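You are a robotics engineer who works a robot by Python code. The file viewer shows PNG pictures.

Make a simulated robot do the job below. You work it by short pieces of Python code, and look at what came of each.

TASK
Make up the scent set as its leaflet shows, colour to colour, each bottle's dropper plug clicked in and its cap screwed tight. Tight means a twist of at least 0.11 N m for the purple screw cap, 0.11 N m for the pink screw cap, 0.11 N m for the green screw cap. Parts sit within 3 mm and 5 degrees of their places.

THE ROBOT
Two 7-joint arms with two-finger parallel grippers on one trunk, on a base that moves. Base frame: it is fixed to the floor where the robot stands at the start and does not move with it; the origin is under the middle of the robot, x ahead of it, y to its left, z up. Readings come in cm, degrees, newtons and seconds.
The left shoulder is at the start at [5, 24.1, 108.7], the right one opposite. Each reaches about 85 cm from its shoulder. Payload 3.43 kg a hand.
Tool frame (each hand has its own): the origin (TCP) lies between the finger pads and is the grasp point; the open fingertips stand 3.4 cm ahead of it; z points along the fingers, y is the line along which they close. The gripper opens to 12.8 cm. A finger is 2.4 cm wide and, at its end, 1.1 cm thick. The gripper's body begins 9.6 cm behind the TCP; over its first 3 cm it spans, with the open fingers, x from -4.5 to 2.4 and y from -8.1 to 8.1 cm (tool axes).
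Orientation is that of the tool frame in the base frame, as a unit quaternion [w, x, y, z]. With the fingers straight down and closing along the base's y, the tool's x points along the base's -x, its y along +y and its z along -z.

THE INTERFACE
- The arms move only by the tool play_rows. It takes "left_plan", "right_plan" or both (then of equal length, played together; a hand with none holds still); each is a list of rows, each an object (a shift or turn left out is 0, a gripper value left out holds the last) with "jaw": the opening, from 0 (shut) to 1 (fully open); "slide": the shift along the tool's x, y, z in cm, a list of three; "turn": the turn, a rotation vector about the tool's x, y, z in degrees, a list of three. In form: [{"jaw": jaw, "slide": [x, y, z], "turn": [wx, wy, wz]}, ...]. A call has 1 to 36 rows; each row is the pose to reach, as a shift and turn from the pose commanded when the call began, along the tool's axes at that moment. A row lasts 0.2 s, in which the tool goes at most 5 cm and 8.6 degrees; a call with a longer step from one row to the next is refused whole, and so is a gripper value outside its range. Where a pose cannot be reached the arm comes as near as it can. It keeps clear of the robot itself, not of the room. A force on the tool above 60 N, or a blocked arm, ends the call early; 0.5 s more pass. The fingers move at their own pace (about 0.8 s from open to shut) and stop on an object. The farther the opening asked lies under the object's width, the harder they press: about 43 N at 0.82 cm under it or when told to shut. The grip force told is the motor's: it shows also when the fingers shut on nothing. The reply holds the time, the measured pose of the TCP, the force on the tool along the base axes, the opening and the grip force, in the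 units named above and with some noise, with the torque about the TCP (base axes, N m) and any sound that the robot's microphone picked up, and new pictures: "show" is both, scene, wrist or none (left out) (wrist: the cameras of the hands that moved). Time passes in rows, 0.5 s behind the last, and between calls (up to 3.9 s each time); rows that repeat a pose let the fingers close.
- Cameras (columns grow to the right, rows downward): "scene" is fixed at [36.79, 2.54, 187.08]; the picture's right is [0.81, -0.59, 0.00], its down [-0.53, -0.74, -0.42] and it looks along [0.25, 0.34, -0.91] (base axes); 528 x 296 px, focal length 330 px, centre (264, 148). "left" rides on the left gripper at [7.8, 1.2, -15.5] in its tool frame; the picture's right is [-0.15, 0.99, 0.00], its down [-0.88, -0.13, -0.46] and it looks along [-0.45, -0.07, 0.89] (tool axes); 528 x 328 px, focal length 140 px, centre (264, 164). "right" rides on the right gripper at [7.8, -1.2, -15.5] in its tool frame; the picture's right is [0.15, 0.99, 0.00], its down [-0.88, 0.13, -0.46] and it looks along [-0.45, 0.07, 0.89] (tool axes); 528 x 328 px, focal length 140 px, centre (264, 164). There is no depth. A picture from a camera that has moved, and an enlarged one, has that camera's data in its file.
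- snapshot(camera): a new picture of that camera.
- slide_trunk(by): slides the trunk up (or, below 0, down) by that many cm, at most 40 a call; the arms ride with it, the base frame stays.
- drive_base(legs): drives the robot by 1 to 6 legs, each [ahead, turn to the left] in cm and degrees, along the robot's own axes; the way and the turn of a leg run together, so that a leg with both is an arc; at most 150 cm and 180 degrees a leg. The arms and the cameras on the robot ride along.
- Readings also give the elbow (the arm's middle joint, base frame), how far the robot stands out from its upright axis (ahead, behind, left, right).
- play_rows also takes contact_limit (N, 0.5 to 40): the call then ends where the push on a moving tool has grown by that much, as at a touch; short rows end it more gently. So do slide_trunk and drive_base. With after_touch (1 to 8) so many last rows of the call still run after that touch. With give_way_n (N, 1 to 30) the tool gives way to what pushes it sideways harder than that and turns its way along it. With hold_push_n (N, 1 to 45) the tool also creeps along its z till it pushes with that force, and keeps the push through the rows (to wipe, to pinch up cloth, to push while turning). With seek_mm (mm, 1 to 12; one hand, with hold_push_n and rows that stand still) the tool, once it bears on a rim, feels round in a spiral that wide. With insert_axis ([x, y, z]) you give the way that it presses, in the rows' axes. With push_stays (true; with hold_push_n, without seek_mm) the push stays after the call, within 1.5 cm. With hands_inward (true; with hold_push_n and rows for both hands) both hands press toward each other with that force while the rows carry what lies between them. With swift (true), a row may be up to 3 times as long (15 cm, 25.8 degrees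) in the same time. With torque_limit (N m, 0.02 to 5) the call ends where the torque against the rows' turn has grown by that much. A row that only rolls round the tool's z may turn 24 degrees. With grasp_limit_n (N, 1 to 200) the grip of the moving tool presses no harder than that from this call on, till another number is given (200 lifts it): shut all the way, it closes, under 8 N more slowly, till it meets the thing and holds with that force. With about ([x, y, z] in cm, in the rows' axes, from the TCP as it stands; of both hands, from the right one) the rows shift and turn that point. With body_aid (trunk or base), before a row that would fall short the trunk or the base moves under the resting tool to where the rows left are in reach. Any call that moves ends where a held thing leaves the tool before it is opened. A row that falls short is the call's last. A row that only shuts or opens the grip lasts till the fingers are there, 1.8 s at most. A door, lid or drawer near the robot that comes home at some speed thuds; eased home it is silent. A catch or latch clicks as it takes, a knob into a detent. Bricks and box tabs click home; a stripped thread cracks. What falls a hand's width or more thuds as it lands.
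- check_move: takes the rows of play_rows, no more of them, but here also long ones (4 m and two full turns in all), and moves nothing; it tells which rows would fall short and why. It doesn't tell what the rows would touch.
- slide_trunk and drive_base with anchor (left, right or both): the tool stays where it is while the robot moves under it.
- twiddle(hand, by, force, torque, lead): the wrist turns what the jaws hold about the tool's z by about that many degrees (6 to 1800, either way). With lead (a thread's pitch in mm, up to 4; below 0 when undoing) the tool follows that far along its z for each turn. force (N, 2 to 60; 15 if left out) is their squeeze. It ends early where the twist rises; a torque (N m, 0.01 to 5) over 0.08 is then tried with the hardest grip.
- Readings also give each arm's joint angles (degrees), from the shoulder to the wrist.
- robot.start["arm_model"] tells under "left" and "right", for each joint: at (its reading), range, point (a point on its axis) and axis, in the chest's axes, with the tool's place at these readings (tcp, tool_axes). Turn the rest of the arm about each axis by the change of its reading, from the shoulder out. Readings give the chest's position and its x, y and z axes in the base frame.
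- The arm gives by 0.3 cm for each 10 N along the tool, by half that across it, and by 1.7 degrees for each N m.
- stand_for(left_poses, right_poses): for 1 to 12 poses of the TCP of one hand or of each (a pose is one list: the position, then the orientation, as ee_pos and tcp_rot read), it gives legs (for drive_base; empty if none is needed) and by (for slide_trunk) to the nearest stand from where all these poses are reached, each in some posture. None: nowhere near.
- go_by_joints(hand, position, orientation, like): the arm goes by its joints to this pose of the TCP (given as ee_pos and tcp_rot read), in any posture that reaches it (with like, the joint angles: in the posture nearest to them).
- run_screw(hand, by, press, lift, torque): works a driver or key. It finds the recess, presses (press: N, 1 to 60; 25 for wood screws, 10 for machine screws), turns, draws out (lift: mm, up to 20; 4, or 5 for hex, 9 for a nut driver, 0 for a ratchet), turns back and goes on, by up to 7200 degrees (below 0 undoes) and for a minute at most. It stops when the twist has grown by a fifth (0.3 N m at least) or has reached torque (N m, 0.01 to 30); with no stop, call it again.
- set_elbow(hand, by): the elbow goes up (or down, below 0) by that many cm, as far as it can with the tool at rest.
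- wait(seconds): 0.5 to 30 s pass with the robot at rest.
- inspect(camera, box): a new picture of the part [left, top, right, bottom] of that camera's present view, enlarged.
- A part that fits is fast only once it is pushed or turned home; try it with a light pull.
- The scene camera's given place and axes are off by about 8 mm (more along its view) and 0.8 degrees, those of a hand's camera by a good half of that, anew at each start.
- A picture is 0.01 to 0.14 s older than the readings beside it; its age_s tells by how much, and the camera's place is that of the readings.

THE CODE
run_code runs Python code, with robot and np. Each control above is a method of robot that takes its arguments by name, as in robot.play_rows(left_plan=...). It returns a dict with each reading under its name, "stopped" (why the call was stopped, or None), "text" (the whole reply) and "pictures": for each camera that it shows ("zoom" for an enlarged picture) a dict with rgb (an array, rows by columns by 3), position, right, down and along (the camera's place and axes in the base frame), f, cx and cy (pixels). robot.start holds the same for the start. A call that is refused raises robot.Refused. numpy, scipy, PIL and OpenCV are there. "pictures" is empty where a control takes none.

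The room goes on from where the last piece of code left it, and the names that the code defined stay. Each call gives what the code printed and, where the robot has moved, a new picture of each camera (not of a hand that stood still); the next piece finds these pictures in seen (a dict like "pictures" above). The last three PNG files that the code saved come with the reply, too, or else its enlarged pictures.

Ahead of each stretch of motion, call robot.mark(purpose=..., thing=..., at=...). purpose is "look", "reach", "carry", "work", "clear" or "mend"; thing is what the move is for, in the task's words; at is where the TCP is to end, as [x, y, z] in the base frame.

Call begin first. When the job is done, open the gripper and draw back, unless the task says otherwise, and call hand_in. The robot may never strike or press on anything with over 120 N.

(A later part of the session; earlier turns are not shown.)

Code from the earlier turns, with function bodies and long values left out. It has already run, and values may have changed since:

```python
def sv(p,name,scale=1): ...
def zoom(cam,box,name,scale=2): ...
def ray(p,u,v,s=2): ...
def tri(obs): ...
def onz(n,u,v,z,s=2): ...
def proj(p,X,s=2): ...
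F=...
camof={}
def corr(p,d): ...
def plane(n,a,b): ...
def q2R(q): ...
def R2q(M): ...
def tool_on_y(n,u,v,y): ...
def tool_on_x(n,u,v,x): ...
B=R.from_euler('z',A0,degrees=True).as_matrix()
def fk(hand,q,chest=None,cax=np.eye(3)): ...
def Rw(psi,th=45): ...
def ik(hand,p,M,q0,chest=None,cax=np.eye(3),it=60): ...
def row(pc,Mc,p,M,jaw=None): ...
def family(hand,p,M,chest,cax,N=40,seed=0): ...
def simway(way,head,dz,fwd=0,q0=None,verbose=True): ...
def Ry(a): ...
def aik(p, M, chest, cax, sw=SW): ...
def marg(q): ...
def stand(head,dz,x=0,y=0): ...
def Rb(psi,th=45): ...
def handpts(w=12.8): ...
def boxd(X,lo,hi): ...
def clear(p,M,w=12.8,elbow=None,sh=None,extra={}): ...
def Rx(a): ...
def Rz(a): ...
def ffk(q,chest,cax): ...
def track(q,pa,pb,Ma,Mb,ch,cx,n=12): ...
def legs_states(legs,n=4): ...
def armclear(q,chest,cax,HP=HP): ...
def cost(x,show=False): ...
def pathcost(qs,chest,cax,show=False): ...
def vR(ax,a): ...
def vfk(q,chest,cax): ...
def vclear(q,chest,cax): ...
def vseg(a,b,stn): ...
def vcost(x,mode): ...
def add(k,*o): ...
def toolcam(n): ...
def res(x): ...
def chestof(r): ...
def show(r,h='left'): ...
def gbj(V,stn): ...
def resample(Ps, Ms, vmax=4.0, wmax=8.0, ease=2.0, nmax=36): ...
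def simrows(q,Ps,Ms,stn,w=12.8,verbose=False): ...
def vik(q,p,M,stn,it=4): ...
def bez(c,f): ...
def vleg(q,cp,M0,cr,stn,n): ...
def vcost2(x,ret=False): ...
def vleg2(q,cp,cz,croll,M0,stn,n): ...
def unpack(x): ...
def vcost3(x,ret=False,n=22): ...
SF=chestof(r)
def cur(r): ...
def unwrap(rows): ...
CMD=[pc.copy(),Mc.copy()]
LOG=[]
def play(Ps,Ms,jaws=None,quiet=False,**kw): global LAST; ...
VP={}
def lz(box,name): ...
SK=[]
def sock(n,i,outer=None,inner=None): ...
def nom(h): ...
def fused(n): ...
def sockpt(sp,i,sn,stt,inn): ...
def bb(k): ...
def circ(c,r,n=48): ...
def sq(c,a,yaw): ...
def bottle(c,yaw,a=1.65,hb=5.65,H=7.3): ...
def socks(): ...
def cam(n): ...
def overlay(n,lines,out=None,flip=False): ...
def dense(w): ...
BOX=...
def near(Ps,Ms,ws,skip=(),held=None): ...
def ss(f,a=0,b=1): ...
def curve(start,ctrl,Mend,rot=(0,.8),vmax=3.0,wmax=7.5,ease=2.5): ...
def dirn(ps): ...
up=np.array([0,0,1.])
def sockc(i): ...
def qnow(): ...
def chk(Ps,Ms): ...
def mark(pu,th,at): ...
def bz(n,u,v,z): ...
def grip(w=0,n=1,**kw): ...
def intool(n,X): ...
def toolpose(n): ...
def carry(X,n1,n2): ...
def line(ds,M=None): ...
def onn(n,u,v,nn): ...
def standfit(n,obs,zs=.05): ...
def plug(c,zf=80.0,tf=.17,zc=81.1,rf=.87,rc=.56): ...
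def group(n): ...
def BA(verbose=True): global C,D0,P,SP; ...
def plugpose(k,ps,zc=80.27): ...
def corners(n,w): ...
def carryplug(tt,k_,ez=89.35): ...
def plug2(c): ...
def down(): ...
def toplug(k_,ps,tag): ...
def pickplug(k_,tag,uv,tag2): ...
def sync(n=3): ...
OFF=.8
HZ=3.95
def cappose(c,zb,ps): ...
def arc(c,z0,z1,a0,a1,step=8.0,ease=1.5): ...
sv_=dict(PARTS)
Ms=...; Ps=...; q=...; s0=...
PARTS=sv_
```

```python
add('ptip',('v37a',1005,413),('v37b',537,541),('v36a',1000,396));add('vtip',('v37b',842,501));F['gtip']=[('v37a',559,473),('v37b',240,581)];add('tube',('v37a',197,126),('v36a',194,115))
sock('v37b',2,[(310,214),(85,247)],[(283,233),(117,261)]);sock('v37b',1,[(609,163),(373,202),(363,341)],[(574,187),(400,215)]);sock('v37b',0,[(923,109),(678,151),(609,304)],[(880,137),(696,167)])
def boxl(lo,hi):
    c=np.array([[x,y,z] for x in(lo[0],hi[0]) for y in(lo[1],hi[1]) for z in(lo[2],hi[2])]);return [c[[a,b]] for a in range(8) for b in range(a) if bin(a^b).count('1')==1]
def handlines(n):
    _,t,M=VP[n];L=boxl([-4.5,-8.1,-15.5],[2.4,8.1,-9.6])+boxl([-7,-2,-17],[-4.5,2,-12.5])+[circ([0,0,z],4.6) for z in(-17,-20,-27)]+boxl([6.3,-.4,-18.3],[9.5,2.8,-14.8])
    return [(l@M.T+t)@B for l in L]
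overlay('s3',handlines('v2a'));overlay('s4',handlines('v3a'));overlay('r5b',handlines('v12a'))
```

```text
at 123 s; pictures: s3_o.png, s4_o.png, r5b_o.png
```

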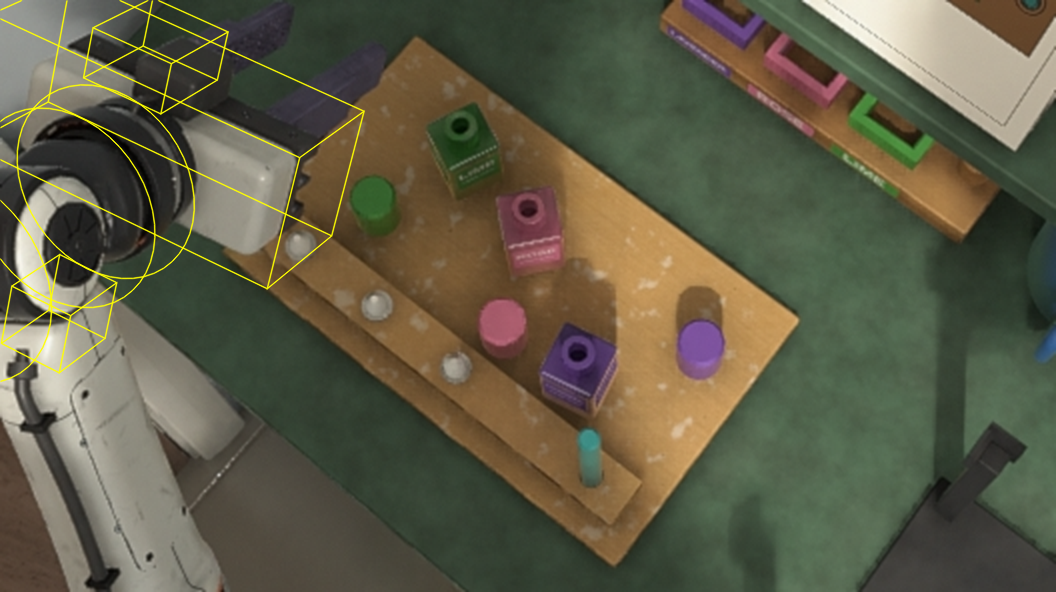

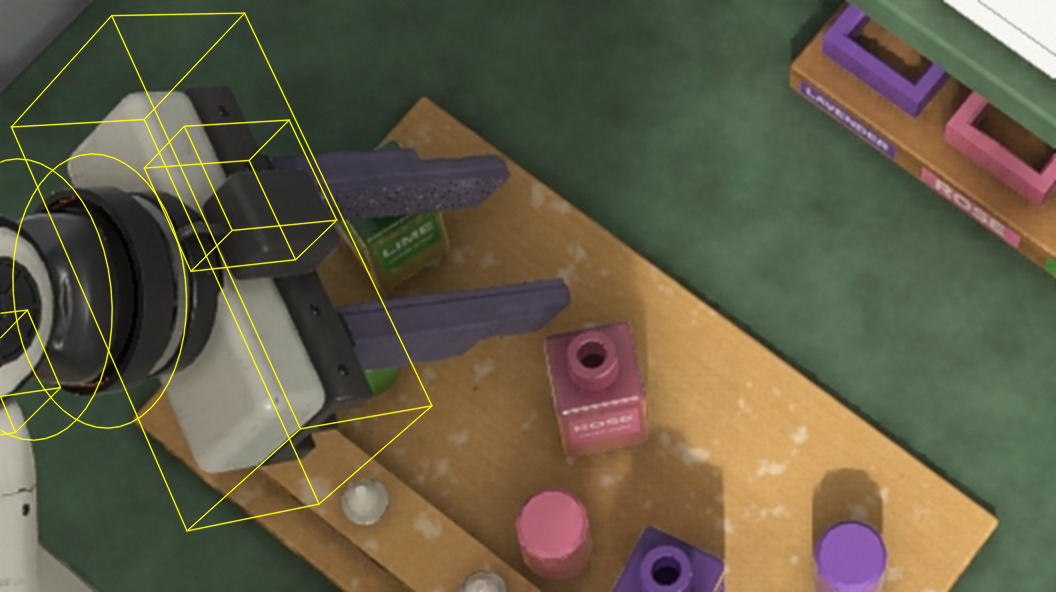

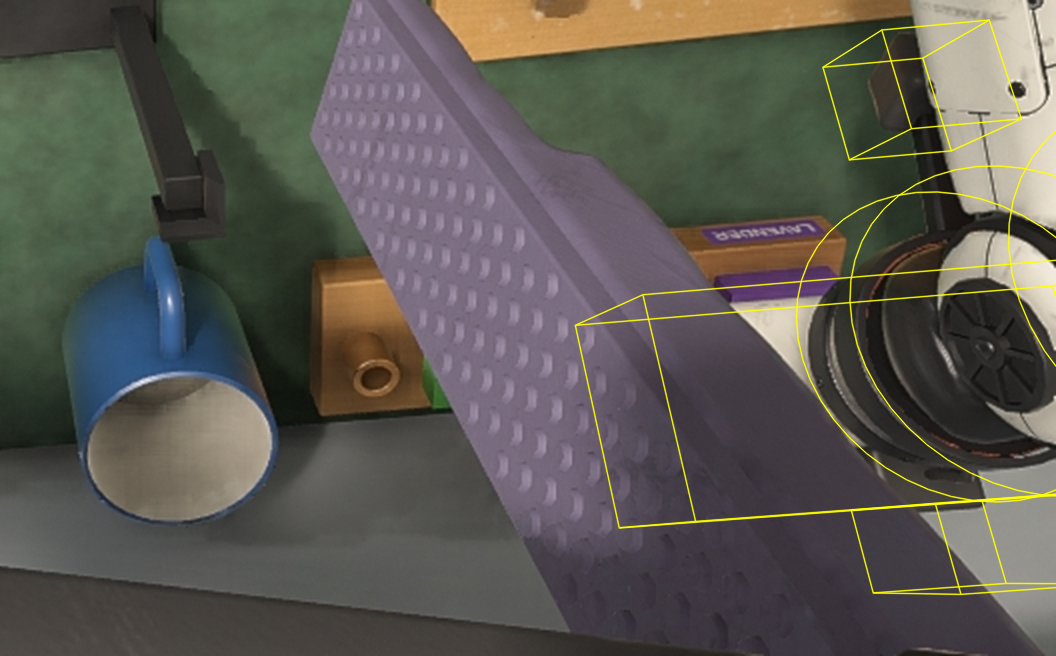

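```python
zoom('right',[290,130,470,260],'r6');camof['r6']='right';zoom('scene',[235,135,345,215],'s6');camof['s6']='scene';lz([400,200,528,328],'v37c')
sh=[np.array([[65.7,-20,114.3],[65.7,40,114.3]])]
overlay('r6',handlines('v37a')+sh);overlay('s6',handlines('v37a')+sh)
```

```text
at 123 s; pictures: v37c.png, r6_o.png, s6_o.png
```

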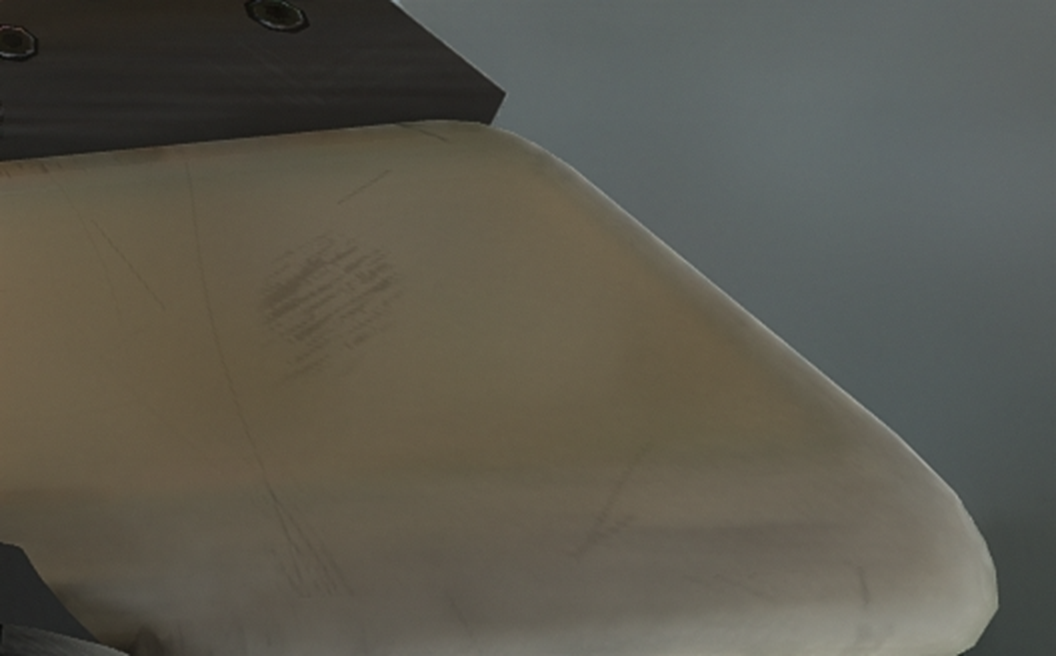

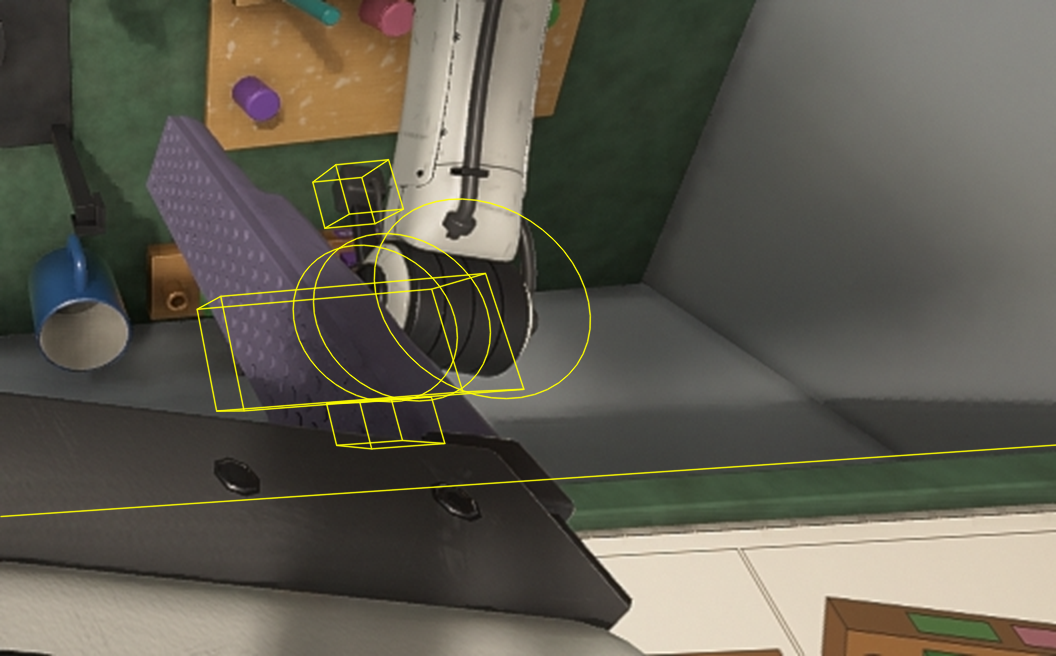

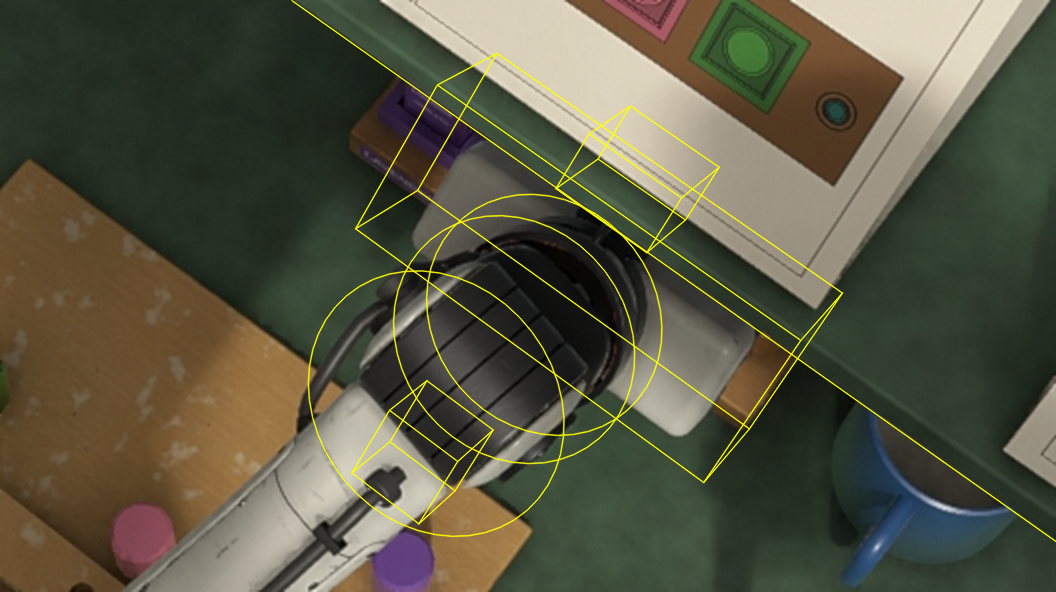

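```python
def dense(w):
    L=[]
    for s in(-1,1):
        for z in np.arange(3.5,-9.7,-.5):
            tk=1.2 if z>-.9 else 2.0
            for x in(-1.25,0,1.25):
                for y in(0,tk/2,tk):L.append([x,s*(w/2+y),z])
    for y in np.linspace(-7,7,24):
        for x in(-2.4,0,2.4):
            for z in(-9.6,-11,-12.6,-14,-15.3):L.append([x,y,z])
    for x in np.arange(3,10,1.):
        for y in(-.2,1.2,2.6):
            for z in(-15,-16.5,-18.2):L.append([x,y,z])
    for a in np.arange(0,6.28,.4):
        for z in(-17,-20):L.append([3.8*np.cos(a),3.8*np.sin(a),z])
        for b in np.arange(-1.5,1,.3):L.append([4.2*np.cos(a)*np.cos(b),4.2*np.sin(a)*np.cos(b),-23.6+4.2*np.sin(b)])
    for y in(-1.5,1.5):L+=[[-4.8,y,-10.8],[-4.8,y,-15]]
    return np.array(L)
TH=50;OFF=1.0;HZ=3.8
def Rc(ps):return Rb(ps,TH)
def arc(c,z0,z1,a0,a1,step=8.0,ease=1.5):
    fs=np.linspace(0,1,100);return resample([B@cappose(c,z0+(z1-z0)*f,a0+(a1-a0)*f) for f in fs],[Rc(a0+(a1-a0)*f) for f in fs],4,step,ease)
def tocap(s0,k_,ps):
    c=PARTS[k_][1];g=cappose(c,78.74,ps);top=g+3.4*up;b0=B.T@s0[0];bk=-(B.T@s0[1][:,2])*[1,1,0];bk/=np.linalg.norm(bk)
    return curve(s0,[b0+2*bk+3.5*up,b0+4*bk+[-3,0,5],top+[5,0,3],top+1.5*up,top],Rc(ps),rot=(.25,.9),vmax=3.2,ease=2.5)+(g,)
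def carrycap(s0,c,a0,zb=89.45):
    g=B.T@s0[0];e=cappose(c,zb,a0)
    return curve(s0,[g+5*up,g+7*up+[3,0,0],e+[-9,0,.6],e+[-2,0,.4],e],Rc(a0),rot=(.15,.9),vmax=3,wmax=8.3,ease=2.5)+(e,)
BA(['gtip','ptip','vtip','gn','pn','vn','gcap','pcap','vcap','tube','stick'])
sv_=dict(PARTS);q=qnow();s0=list(CMD)
for k_,nk,ps,a0,a1 in(('gc','gn',15,30,-60),('pc','pn',-15,42,-58),('vc','vn',-72,50,-46)):
    c=PARTS[k_][1];Ps,Ms,g=tocap(s0,k_,ps);q=simrows(q,Ps,Ms,SF,4);near(Ps+[B@g],Ms+[Rc(ps)],[2.4 if k_=='gc' else 3.7]*3+[3.9]*(len(Ps)-2))
    held=(np.vstack([circ([*c[:2],78.74],1.4)])-g)@B.T@Rc(ps)
    Ps,Ms,e=carrycap((B@g,Rc(ps)),bb(nk),a0);q=simrows(q,Ps,Ms,SF,2.8);near(Ps,Ms,2.8,skip=[k_],held=held)
    PARTS[k_]=['cyl',np.array([*bb(nk)[:2],89.5]),1.4]
    Ps,Ms=arc(bb(nk),86.2,85.9,a0,a1);q=simrows(q,Ps,Ms,SF,3.7);near(Ps,Ms,3.7,skip=['p1','p2','p3',k_])
    s0=[Ps[-1],Ms[-1]];print()
PARTS=sv_
```

```text
cost 290.9 1298 left [-0.4   0.11  0.11  0.06  0.28 -0.08] [0.03 0.04 0.05 0.07 0.07 0.05] 
stand [79.5   9.6   0.22 81.71  6.39  2.45  1.86] [0.05 0.03 0.09 0.05 0.01 0.   0.  ]
outliers [(('pcap', 'v15a'), array([-0.2,  2.8])), (('p3', 'r2a'), array([ 2.9, -0.1])), (('st_nl', 'v4a'), array([1.3, 3.9])), ((1, 1, 1, 1, 'v2b'), array([3. , 2.1])), ((2, 1, -1, 1, 'v2b'), array([1.6, 3.3])), ((2, 1, 1, 1, 'v2b'), array([4.7, 2.4])), ((0, -1, -1, 0, 'r2b'), array([0.7, 2.9])), ((0, 1, 1, 1, 'v6b'), array([0. , 3.1])), ((0, -1, 1, 1, 'v10a'), array([-2.8, -0.6])), ((1, 1, 1, 0, 'v13a'), array([-0.7,  3.7])), ((0, -1, -1, 0, 'v14a'), array([ 2.9, -0.6])), ((2, -1, 1, 1, 'v18a'), array([ 3.3, -1.5])), ((1, -1, 1, 0, 'v24b'), array([-0.1, -3.2]))]
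gcap [55.11 24.64 82.16] [0.05 0.04 0.06]
pcap [54.13 13.88 82.25] [0.04 0.03 0.05]
vcap [60.24  4.14 82.25] [0.05 0.04 0.07]
stick [50.84  4.59 90.04] [0.04 0.04 0.06]
tube [79.54 -2.11 82.25] [0.07 0.04 0.05]
gn [79.56  3.13 87.47] [0.08 0.04 0.05]
pn [79.35  9.63 87.51] [0.09 0.03 0.05]
vn [79.37 15.94 87.49] [0.14 0.05 0.08]
vtip [79.5  15.94 89.11] [0.09 0.08 0.06]
ptip [79.53  9.61 89.1 ] [0.1  0.06 0.06]
sim: rows 13 worst (3.3, 'shelf') joint margin 16 err 0.0 end q [-28.  11.  34. 128.  15. -58.  12.] elbow [ 8. 17. 94.]
near: [('gc', 0.55), ('board', 0.58), ('p3', 0.62), ('gb', 0.99), ('strip', 1.33), ('pb', 3.17), ('p2', 3.39)]
sim: rows 15 worst (1.9, 'shelf') joint margin 15 err 0.0 end q [ 34.  -3.   1.  82. -36. -78.  40.] elbow [36.  0. 97.]
near: [('held-p3', 0.56), ('held-board', 0.85), ('p3', 1.2), ('held-strip', 1.35), ('board', 1.44), ('held-gb', 2.02), ('strip', 2.1)]
sim: rows 13 worst (1.5, 'wallB') joint margin 22 err 0.0 end q [ 40.  31.  -0.  55.  68. -75. -66.] elbow [ 40.  17. 102.]
near: [('gb', 0.7), ('pb', 1.82), ('wallB', 2.01), ('leg1', 3.8), ('tube', 4.53), ('sock', 4.79), ('shelf', 5.1)]

sim: rows 12 worst (1.8, 'wallB') joint margin 14 err 0.0 end q [-31.  11.  32. 130.  41. -58. -19.] elbow [ 6. 17. 95.]
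near: [('gc', 0.0), ('pc', 0.55), ('board', 0.58), ('strip', 0.72), ('p3', 0.78), ('gb', 0.86), ('p2', 2.13)]
sim: rows 13 worst (1.0, 'body') joint margin 14 err 0.0 end q [ 37.  -6.  12.  78. -47. -77.  42.] elbow [37. -1. 98.]
near: [('held-strip', 0.37), ('held-p2', 0.51), ('held-board', 0.82), ('p2', 1.14), ('board', 1.41), ('strip', 1.44), ('shelf', 1.61)]
sim: rows 14 worst (2.0, 'wallB') joint margin 18 err 0.0 end q [ 40.  33.  10.  50.  64. -80. -72.] elbow [ 40.  18. 103.]
near: [('gc', 0.52), ('pb', 0.64), ('vb', 1.76), ('gb', 1.83), ('wallB', 2.22), ('sock', 4.79), ('shelf', 4.95)]

sim: rows 10 worst (2.3, 'wallB') joint margin 25 err 0.0 end q [  3.  27.  21.  94.  73. -89. -68.] elbow [25. 20. 95.]
near: [('pc', 0.0), ('vc', 0.55), ('board', 0.58), ('p2', 0.66), ('pb', 0.84), ('p1', 1.96), ('gc', 2.21)]
sim: rows 19 worst (1.3, 'shelf') joint margin 20 err 0.0 end q [ 40.  -2.  16.  75. -49. -77.  45.] elbow [39.  1. 99.]
near: [('held-p1', 0.54), ('held-board', 0.87), ('p1', 1.15), ('board', 1.46), ('shelf', 1.49), ('held-vb', 1.98), ('wallB', 2.54)]
sim: rows 13 worst (1.3, 'bracket') joint margin 22 err 0.0 end q [ 34.  35.  17.  56.  62. -77. -65.] elbow [ 38.  20. 102.]
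near: [('pc', 0.34), ('vb', 0.67), ('pb', 1.74), ('wallB', 2.21), ('bracket', 2.31), ('sock', 4.79), ('shelf', 4.87)]
at 123 s; pictures: none, as the robot has not moved
```

```python
for k_,kk in dict(gc='gcap',pc='pcap',vc='vcap').items():PARTS[k_][1]=bb(kk)
NECK=dict(gc=onn('v37a',559,473,79.62),pc=bb('ptip'),vc=bb('vtip'));print(NECK,bz('v37a',559,473,89.08))
k_='gc';ps=15;Ps,Ms,g=tocap(CMD,k_,ps);chk(Ps+[B@g],Ms+[Rc(ps)])
mark('reach','green screw cap',g)
r=play(Ps,Ms,[2.4]*3+[3.9]*(len(Ps)-3));sync(1)
def capl(c,zb=78.74):return [circ([*c[:2],zb],1.39),circ([*c[:2],zb+3.25],1.39),circ([*c[:2],zb+3.48],1.17)]
lz([213,95,313,175],'v38a');overlay('v38a',capl(PARTS[k_][1])+corners('v38a',r['left_grip_width']),flip=True)
```

```text
{'gc': array([79.62,  3.15, 89.09]), 'pc': array([79.53,  9.61, 89.1 ]), 'vc': array([79.5 , 15.94, 89.11])} [79.65  3.14 89.08]
check: every row is in reach
stopped: None | clock 126.0
 pos [54.23 24.36 86.06] psi 15.4 tilt 50.1 F [-0.11 -0.7  -1.2 ] T [-0.01  0.   -0.01] w 3.88 g 0.1
 q [-27.7, 10.8, 33.3, 127.4, 14.4, -57.8, 11.8] elbow [ 8. 17. 94.] chest z 121.87
 extra {"left joints allow a turn about the tool's z of": [260.0, -30.0]}
 meas-cmd [0.1  0.04 0.18] [0.44 0.02 0.05]
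at 126 s; pictures: scene, left, v38a.png, v38a_o.png
```

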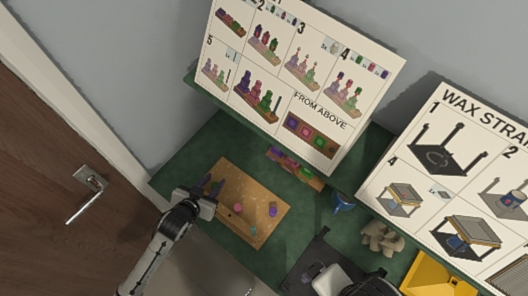

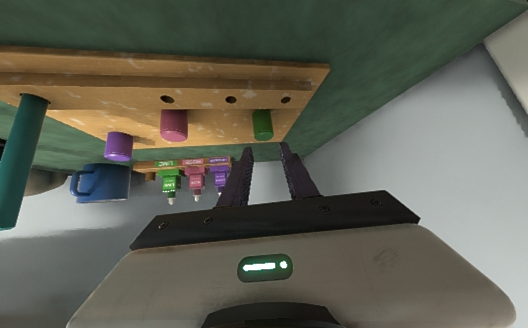

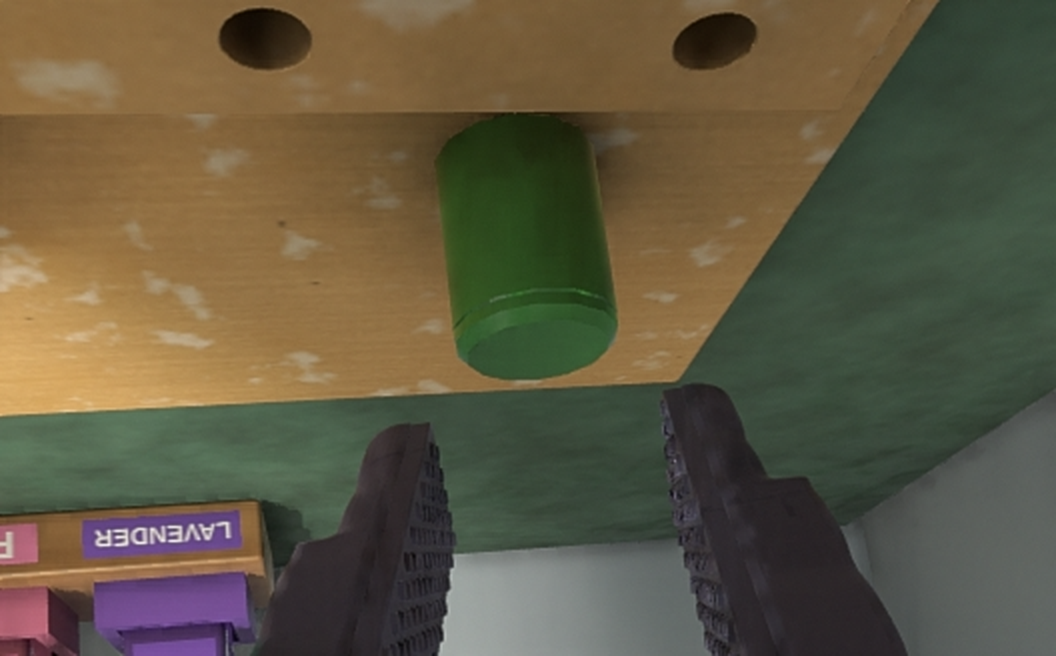

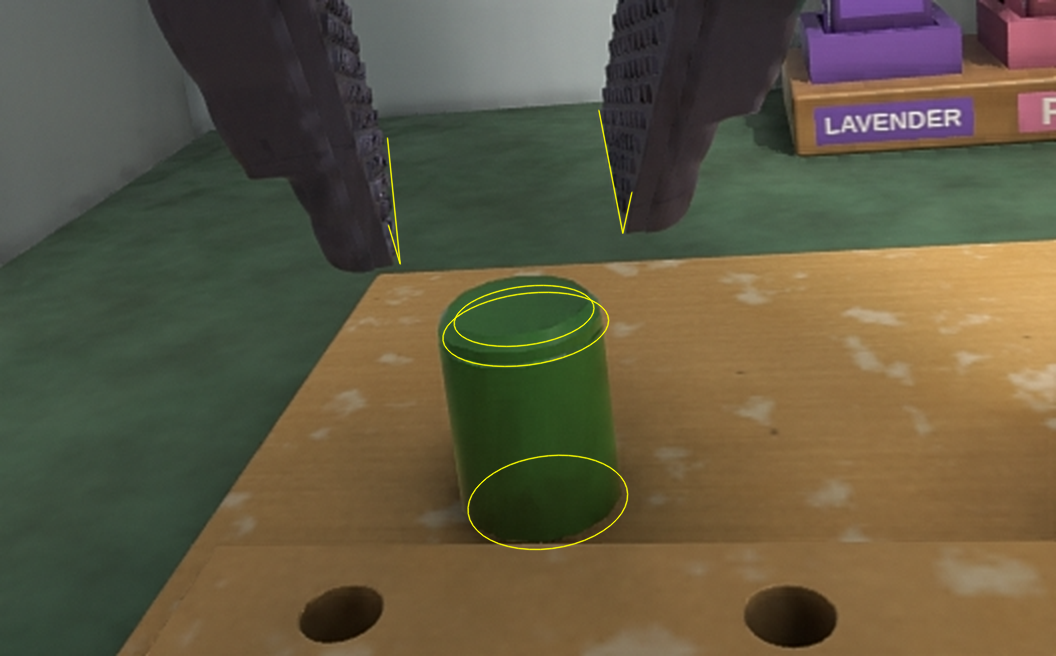

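```python
def pickcap(k_,kk,ps,tag,uv,tag2):
    c=bb(kk);o,d=ray(cam(tag),*uv);o=B.T@o;d=B.T@d;top=o+d*((c-o)@dirn(ps))/(d@dirn(ps));t=B.T@toolpose(tag)[0]
    dd=cappose(top,top[2]-3.48,ps)-t;print(top,dd)
    Ps,Ms=line([dd*[1,1,f] for f in(.15,.4,.65,.87,1)],Rc(ps))
    r=play(Ps,Ms,contact_limit=4)
    if r['stopped']:return False
    r=grip(0,grasp_limit_n=14);lz([213,115,313,195],tag2);sync(2);return 2.55<r['left_grip_width']<2.9
add('gcap',('v38a',539,349));add('b_fl',('v38a',678,382))
if pickcap('gc','gcap',ps,'v38a',(539,349),'v39a'):
    Ps,Ms,e=carrycap(CMD,NECK['gc'],30,89.55);chk(Ps,Ms)
    mark('carry','green screw cap',e-3.3*up)
    r=play(Ps,Ms)
    lz([208,85,318,185],'v40a');lz([240,50,385,160],'v40b')
    cb=carry([*bb('gcap')[:2],78.74],'v39a','v40a');print(cb,NECK['gc'])
    overlay('v40a',capl(cb,cb[2])+plug2([*NECK['gc'][:2],87.5])[:4],flip=True)
```

```text
[55.08 24.73 82.37] [-0.09  0.08 -3.47]
stopped: None | clock 127.8
 pos [54.17 24.47 82.59] psi 15.0 tilt 50.2 F [-0.06 -0.19 -0.1 ] T [ 0.05 -0.01  0.01] w 3.88 g 0.1
 q [-28.3, 8.9, 31.8, 122.0, 13.5, -50.8, 10.6] elbow [ 7. 16. 94.] chest z 121.87
 extra {"left joints allow a turn about the tool's z of": [290.0, -30.0]}
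 meas-cmd [ 0.01  0.03 -0.  ] [ 0.07 -0.2   0.04]
stopped: None | clock 129.2
 pos [54.14 24.51 82.58] psi 15.0 tilt 50.2 F [ 0.03  0.1  -0.2 ] T [-0.01  0.    0.  ] w 2.66 g 11.6
 q [-28.4, 8.9, 31.8, 122.0, 13.6, -50.8, 10.6] elbow [ 7. 16. 94.] chest z 121.87
 extra {'left_mean force': [-0.05, -0.13, -0.03], 'right_mean force': [-0.02, 0.07, 0.01], "left joints allow a turn about the tool's z of": [290.0, -30.0]}
 meas-cmd [-0.03  0.04 -0.04] [ 0.04 -0.16  0.03]
check: every row is in reach
stopped: None | clock 132.5
 pos [78.78  2.38 93.35] psi 29.6 tilt 49.7 F [ 0.4   0.29 -0.4 ] T [0.02 0.   0.  ] w 2.66 g 11.5
 q [34.1, -3.7, 2.3, 82.0, -36.7, -77.2, 38.6] elbow [36. -0. 98.] chest z 121.87
 extra {"left joints allow a turn about the tool's z of": [290.0, -80.0]}
 meas-cmd [ 0.01 -0.16  0.03] [-0.23  0.26 -0.27]
[79.6   2.93 89.41] [79.62  3.15 89.09]
at 133 s; pictures: scene, left, v40a.png, v40b.png, v40a_o.png
```

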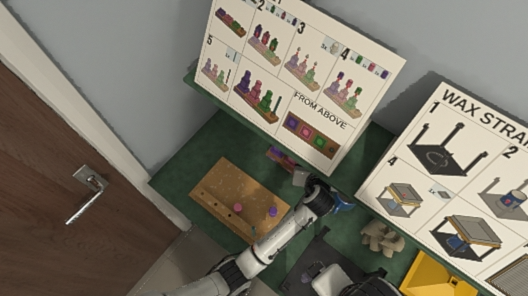

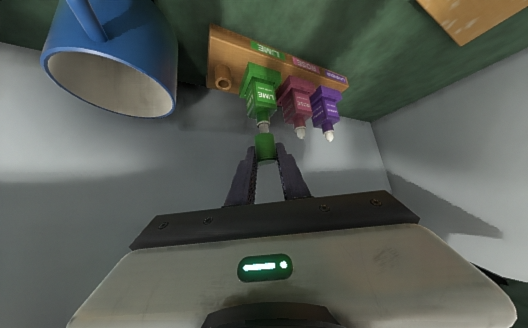

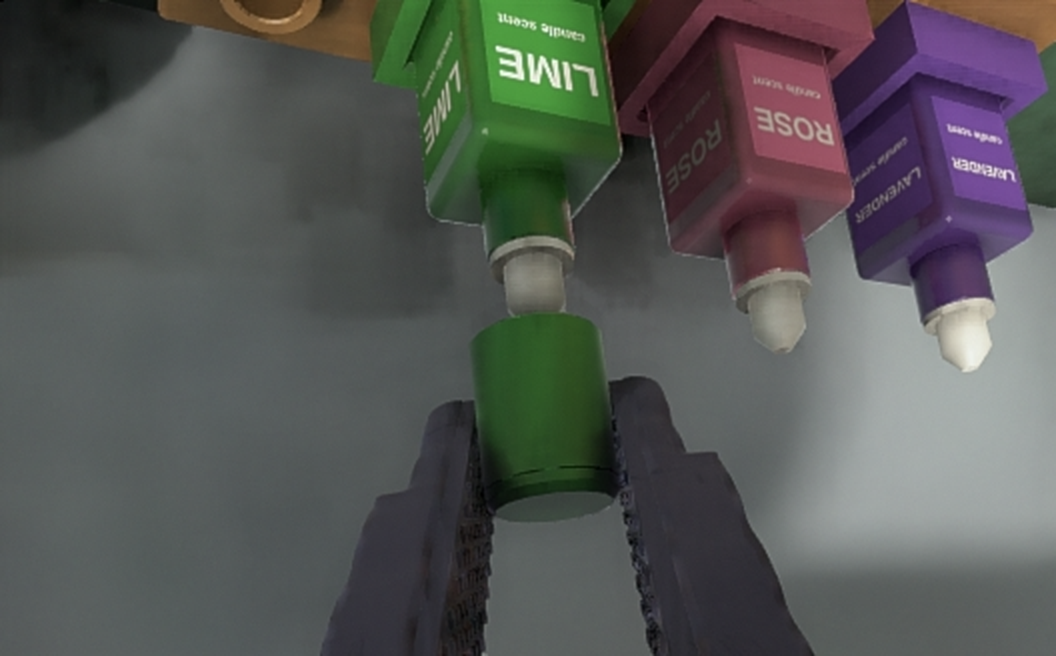

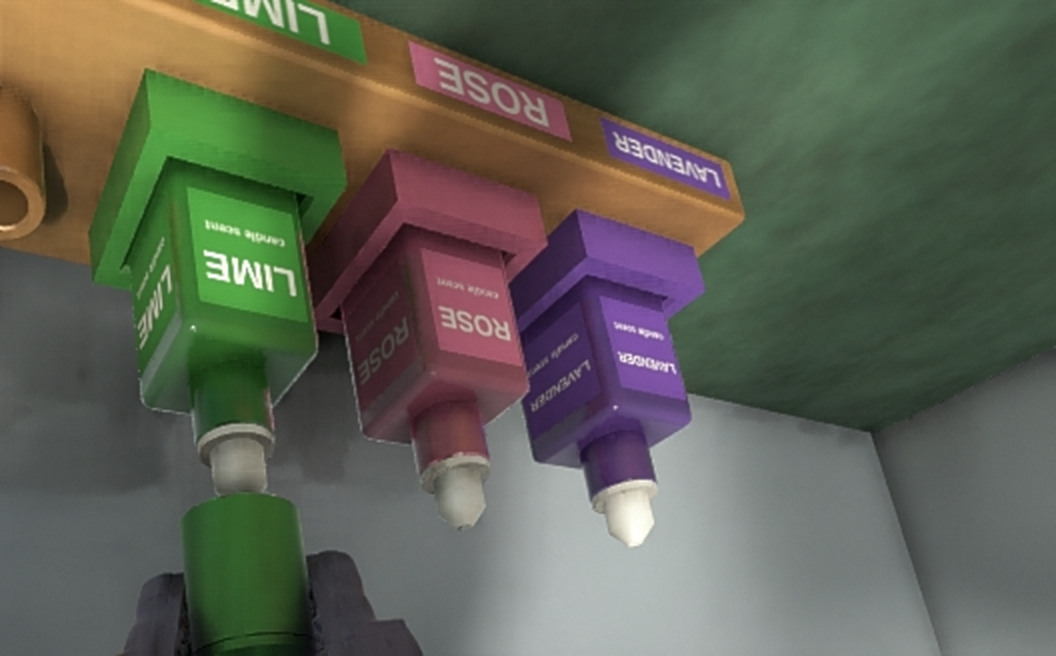

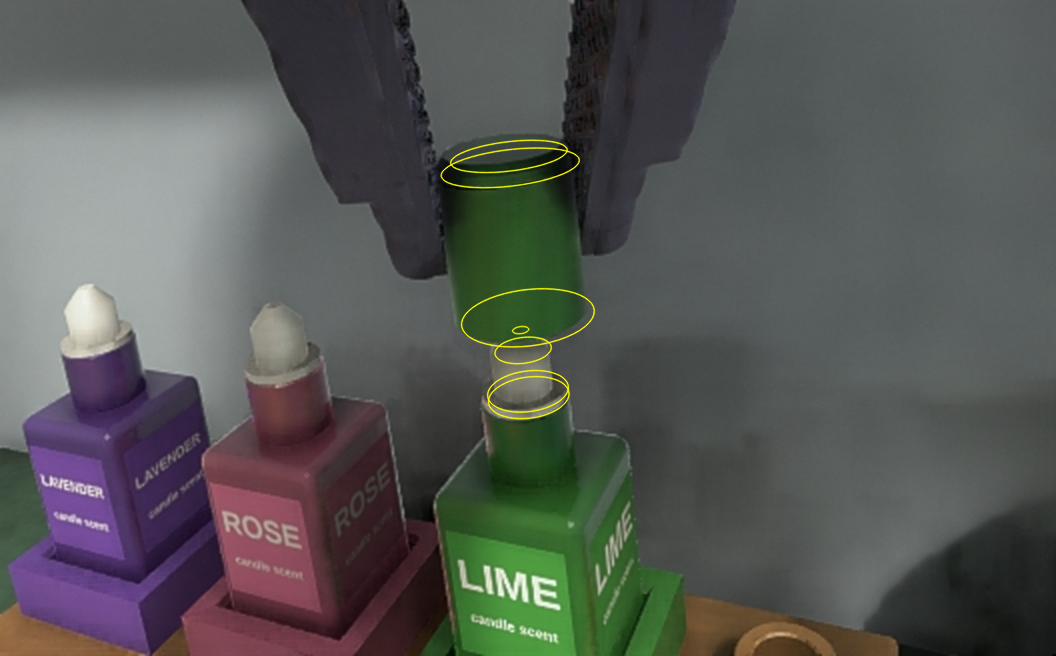

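```python
add('ptip',('v40a',783,349),('v40b',464,526));add('vtip',('v40a',968,368),('v40b',633,543))
F['gfl']=[('v37a',548,380),('v37b',232,523),('v40a',531.5,263),('v40b',236,447)]
sock('v40b',2,[(347,187),(149,124),(94,282)],[(313,198),(168,155)]);sock('v40b',1,[(548,244),(395,199),(316,329)],[(515,255),(406,225)]);sock('v40b',0,[(705,291),(584,254)],[(668,298),(587,275)])
BA(['gfl','ptip','vtip','gcap'])
def onapp(n,u,v,c,ps):
    o,d=ray(cam(n),u,v);o=B.T@o;d=B.T@d;return o+d*((np.array(c)-o)@dirn(ps))/(d@dirn(ps))
cb=carry([*bb('gcap')[:2],78.74],'v39a','v40a');cb2=onapp('v40a',537,339.5,cb,30);print(cb,cb2,onapp('v40a',551,494,cb,30),bb('gfl'))
cx_=(bb('gfl')-cb2)*[1,1,0];print(cx_)
```

```text
cost 316.3 1358 left [-0.4   0.12  0.1   0.07  0.27 -0.08] [0.03 0.04 0.04 0.07 0.07 0.05] 
stand [79.49  9.6   0.21 81.72  6.39  2.45  1.86] [0.05 0.03 0.09 0.05 0.01 0.   0.  ]
outliers [(('pcap', 'v15a'), array([-0.2,  2.9])), (('p3', 'r2a'), array([ 2.9, -0.1])), (('st_nl', 'v4a'), array([1.3, 3.9])), ((1, 1, 1, 1, 'v2b'), array([3. , 2.1])), ((2, 1, -1, 1, 'v2b'), array([1.6, 3.3])), ((2, 1, 1, 1, 'v2b'), array([4.7, 2.4])), ((0, -1, -1, 0, 'r2b'), array([0.7, 2.9])), ((0, 1, 1, 1, 'v6b'), array([0. , 3.1])), ((0, -1, 1, 1, 'v10a'), array([-2.8, -0.6])), ((1, 1, 1, 0, 'v13a'), array([-0.7,  3.7])), ((0, -1, -1, 0, 'v14a'), array([ 2.9, -0.6])), ((2, -1, 1, 1, 'v18a'), array([ 3.3, -1.5])), ((1, -1, 1, 0, 'v24b'), array([-0.1, -3.2])), ((1, 1, -1, 0, 'v40b'), array([-8.7, -2.5])), ((0, -1, 1, 1, 'v40b'), array([4.1, 1. ]))]
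gcap [55.1  24.64 82.21] [0.04 0.04 0.05]
vtip [79.49 15.94 89.11] [0.06 0.06 0.05]
ptip [79.5   9.6  89.11] [0.06 0.05 0.05]
gfl [79.53  3.15 87.63] [0.08 0.05 0.06]
[79.6   2.9  89.42] [79.52  3.05 89.44] [79.56  2.97 92.78] [79.53  3.15 87.63]
[ 0.02  0.1  -0.  ]
at 133 s; pictures: none, as the robot has not moved
```

```python
SK[:]=[s_ for s_ in SK if s_[:5] not in[(1,1,-1,0,'v40b'),(0,-1,1,1,'v40b')]]
sync(1)
cx_=np.array([.02,.1,0])
Ps,Ms=line([cx_-z*up for z in(.35,.8,1.25,1.6,1.9,2.2,2.45,2.7,2.9,3.1,3.25,3.4,3.55,3.7,3.85)],Rc(30))
r=play(Ps,Ms,contact_limit=3.5)
lz([208,85,318,185],'v41a');cb=carry(cb2,'v40a','v41a');print(cb)
```

```text
stopped: stopped in row 8 (left hand): the force on the tool changed by as much as was asked; the commanded pose now lies on the row's line, as far along as the tool got | clock 134.5
 pos [78.7   2.72 91.37] psi 30.2 tilt 50.2 F [ 0.32  0.01 -0.6 ] T [ 0.01 -0.   -0.01] w 2.66 g 11.4
 q [32.6, -3.7, 2.2, 80.2, -37.8, -74.3, 41.1] elbow [35.  0. 97.] chest z 121.87
 extra {"left joints allow a turn about the tool's z of": [290.0, -80.0], 'stopped in row 8 (left hand)': "the force on the tool changed by as much as was asked; the commanded pose now lies on the row's line, as far along as the tool got"}
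 meas-cmd [0. 0. 0.] [0. 0. 0.]
[79.55  3.2  87.56]
at 135 s; pictures: scene, left, v41a.png
```

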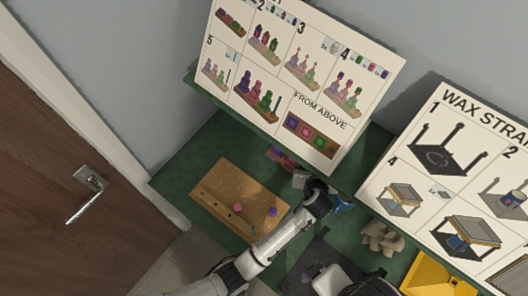

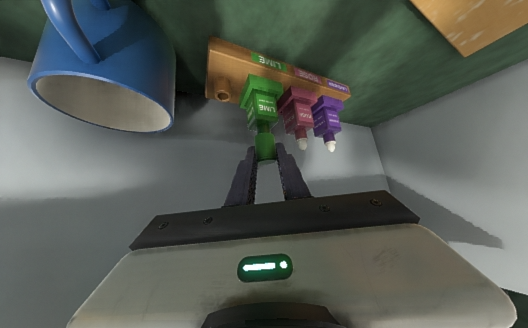

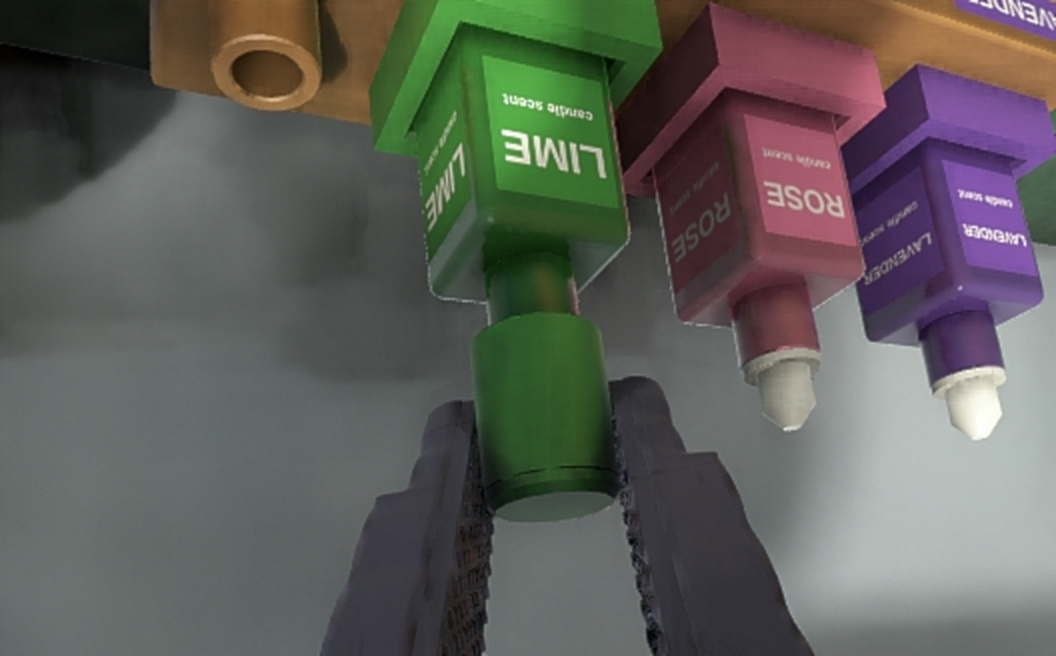

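```python
add('ptip',('v41a',792,428));add('vtip',('v41a',981,436));add('tube',('v41a',267,72))
mark('work','green screw cap',B.T@CMD[0]-1.2*up)
r=play([CMD[0]]*6,[CMD[1]]*6,hold_push_n=6,seek_mm=3,insert_axis=down())
lz([208,85,318,185],'v42a');cb=carry(cb2,'v40a','v42a');print(cb)
```

```text
stopped: None | clock 152.0
 pos [78.54  2.54 90.39] psi 30.1 tilt 50.7 F [2.55 4.24 5.  ] T [ 0.26 -0.13  0.03] w 2.66 g 11.6
 q [31.7, -4.3, 2.6, 79.4, -39.0, -72.4, 41.7] elbow [35.  0. 96.] chest z 121.87
 extra {'left_mean force': [-0.48, 1.1, 5.57], 'right_mean force': [0.02, 0.02, -0.01], "left joints allow a turn about the tool's z of": [290.0, -80.0], 'the left tool went since the first touch': [-0.04, -0.18, -0.14]}
 meas-cmd [0. 0. 0.] [0. 0. 0.]
[79.48  3.12 86.58]
at 152 s; pictures: scene, left, v42a.png
```

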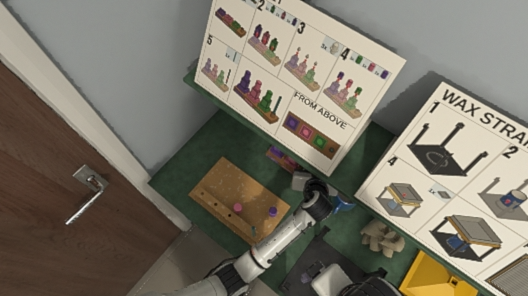

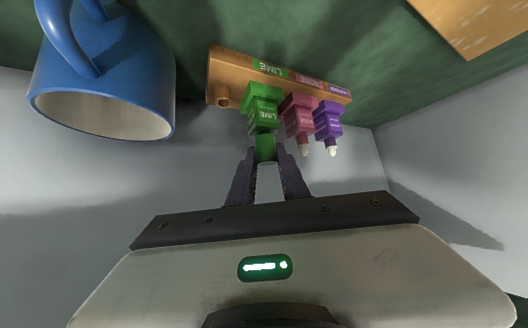

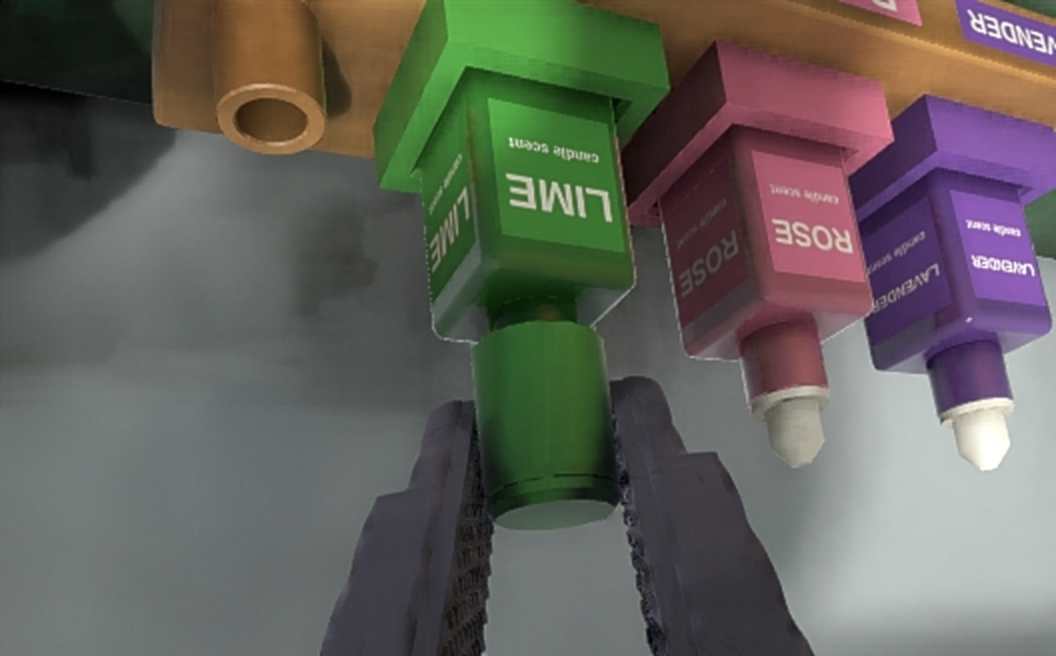

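```python
r=robot.wait(seconds=0.5);LAST=r;show(r);CMD[:]=cur(r);LOG.append((r,CMD[0].copy(),CMD[1].copy()));print(B.T@CMD[0],cappose([79.53,3.15],86.6,30))
```

```text
stopped: None | clock 152.5
 pos [78.52  2.48 90.48] psi 29.7 tilt 51.0 F [-0.44  3.69  5.9 ] T [ 0.3  -0.06  0.06] w 2.65 g 11.6
 q [31.1, -4.2, 2.5, 80.0, -38.7, -71.9, 41.4] elbow [35. -0. 96.] chest z 121.81
 extra {'left_mean force': [-0.02, 3.75, 5.66], 'right_mean force': [0.33, 0.19, 0.06]}
[78.53  2.42 90.44] [78.66  2.65 90.4 ]
at 152 s; pictures: scene
```

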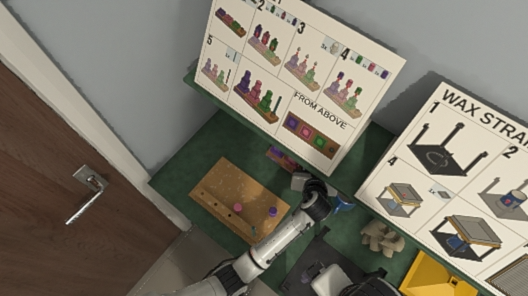

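```python
CMD[:]=[B@np.array([78.53,2.33,90.1]),Rc(30)]
AX=np.array([79.52,3.18,0])
p=B@cappose(AX,90.25-HZ,30)
r=play([p]*2,[Rc(30)]*2)
lz([208,85,318,185],'v43a')
```

```text
stopped: None | clock 152.9
 pos [78.68  2.59 90.48] psi 30.5 tilt 50.3 F [0.52 0.68 3.4 ] T [-0.02  0.02 -0.01] w 2.65 g 10.7
 q [32.0, -4.4, 2.9, 79.1, -39.0, -72.8, 41.9] elbow [35. -0. 97.] chest z 121.8
 extra {"left joints allow a turn about the tool's z of": [300.0, -80.0]}
 meas-cmd [-0.   -0.17  0.19] [ 0.14 -0.21  0.49]
at 153 s; pictures: scene, v43a.png
```

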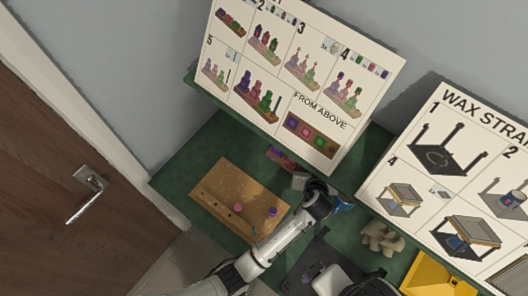

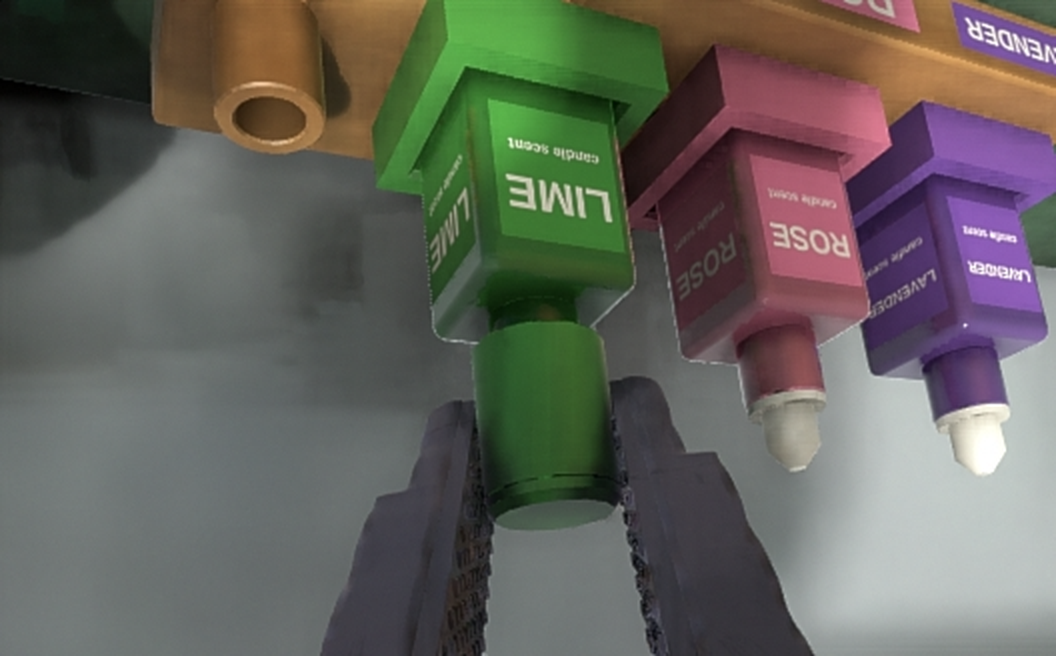

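```python
def psi_of(M):z=B.T@M[:,2];return np.degrees(np.arctan2(z[1],z[0]))
def tq(r):
    F_=B.T@np.array(r.get('left_mean force',r['left_ft_force']));T_=B.T@np.array(r['left_torque']);return round(float(T_[2]-np.cross(OFF/100*dirn(psi_of(q2R(r['left_tcp_rot']))),F_)[2]),3)
zb=90.25-HZ
Ps,Ms=arc(AX,zb,zb-.07,30,-60,step=7);chk(Ps,Ms)
r=play(Ps,Ms,torque_limit=.08);print('axis torque',tq(r))
lz([208,85,318,185],'v44a')
```

```text
check: every row is in reach
stopped: None | clock 156.1
 pos [78.97  3.96 90.35] psi -59.2 tilt 50.5 F [ 1.43 -0.12  5.  ] T [-0.04 -0.08 -0.02] w 2.65 g 12.7
 q [38.9, 29.9, 2.7, 56.4, 66.4, -75.9, -64.9] elbow [ 40.  17. 102.] chest z 121.8
 extra {"left joints allow a turn about the tool's z of": [110.0, -280.0]}
 meas-cmd [-0.06 -0.19  0.15] [-0.4  -0.37  0.66]
axis torque -0.032
at 156 s; pictures: scene, left, v44a.png
```

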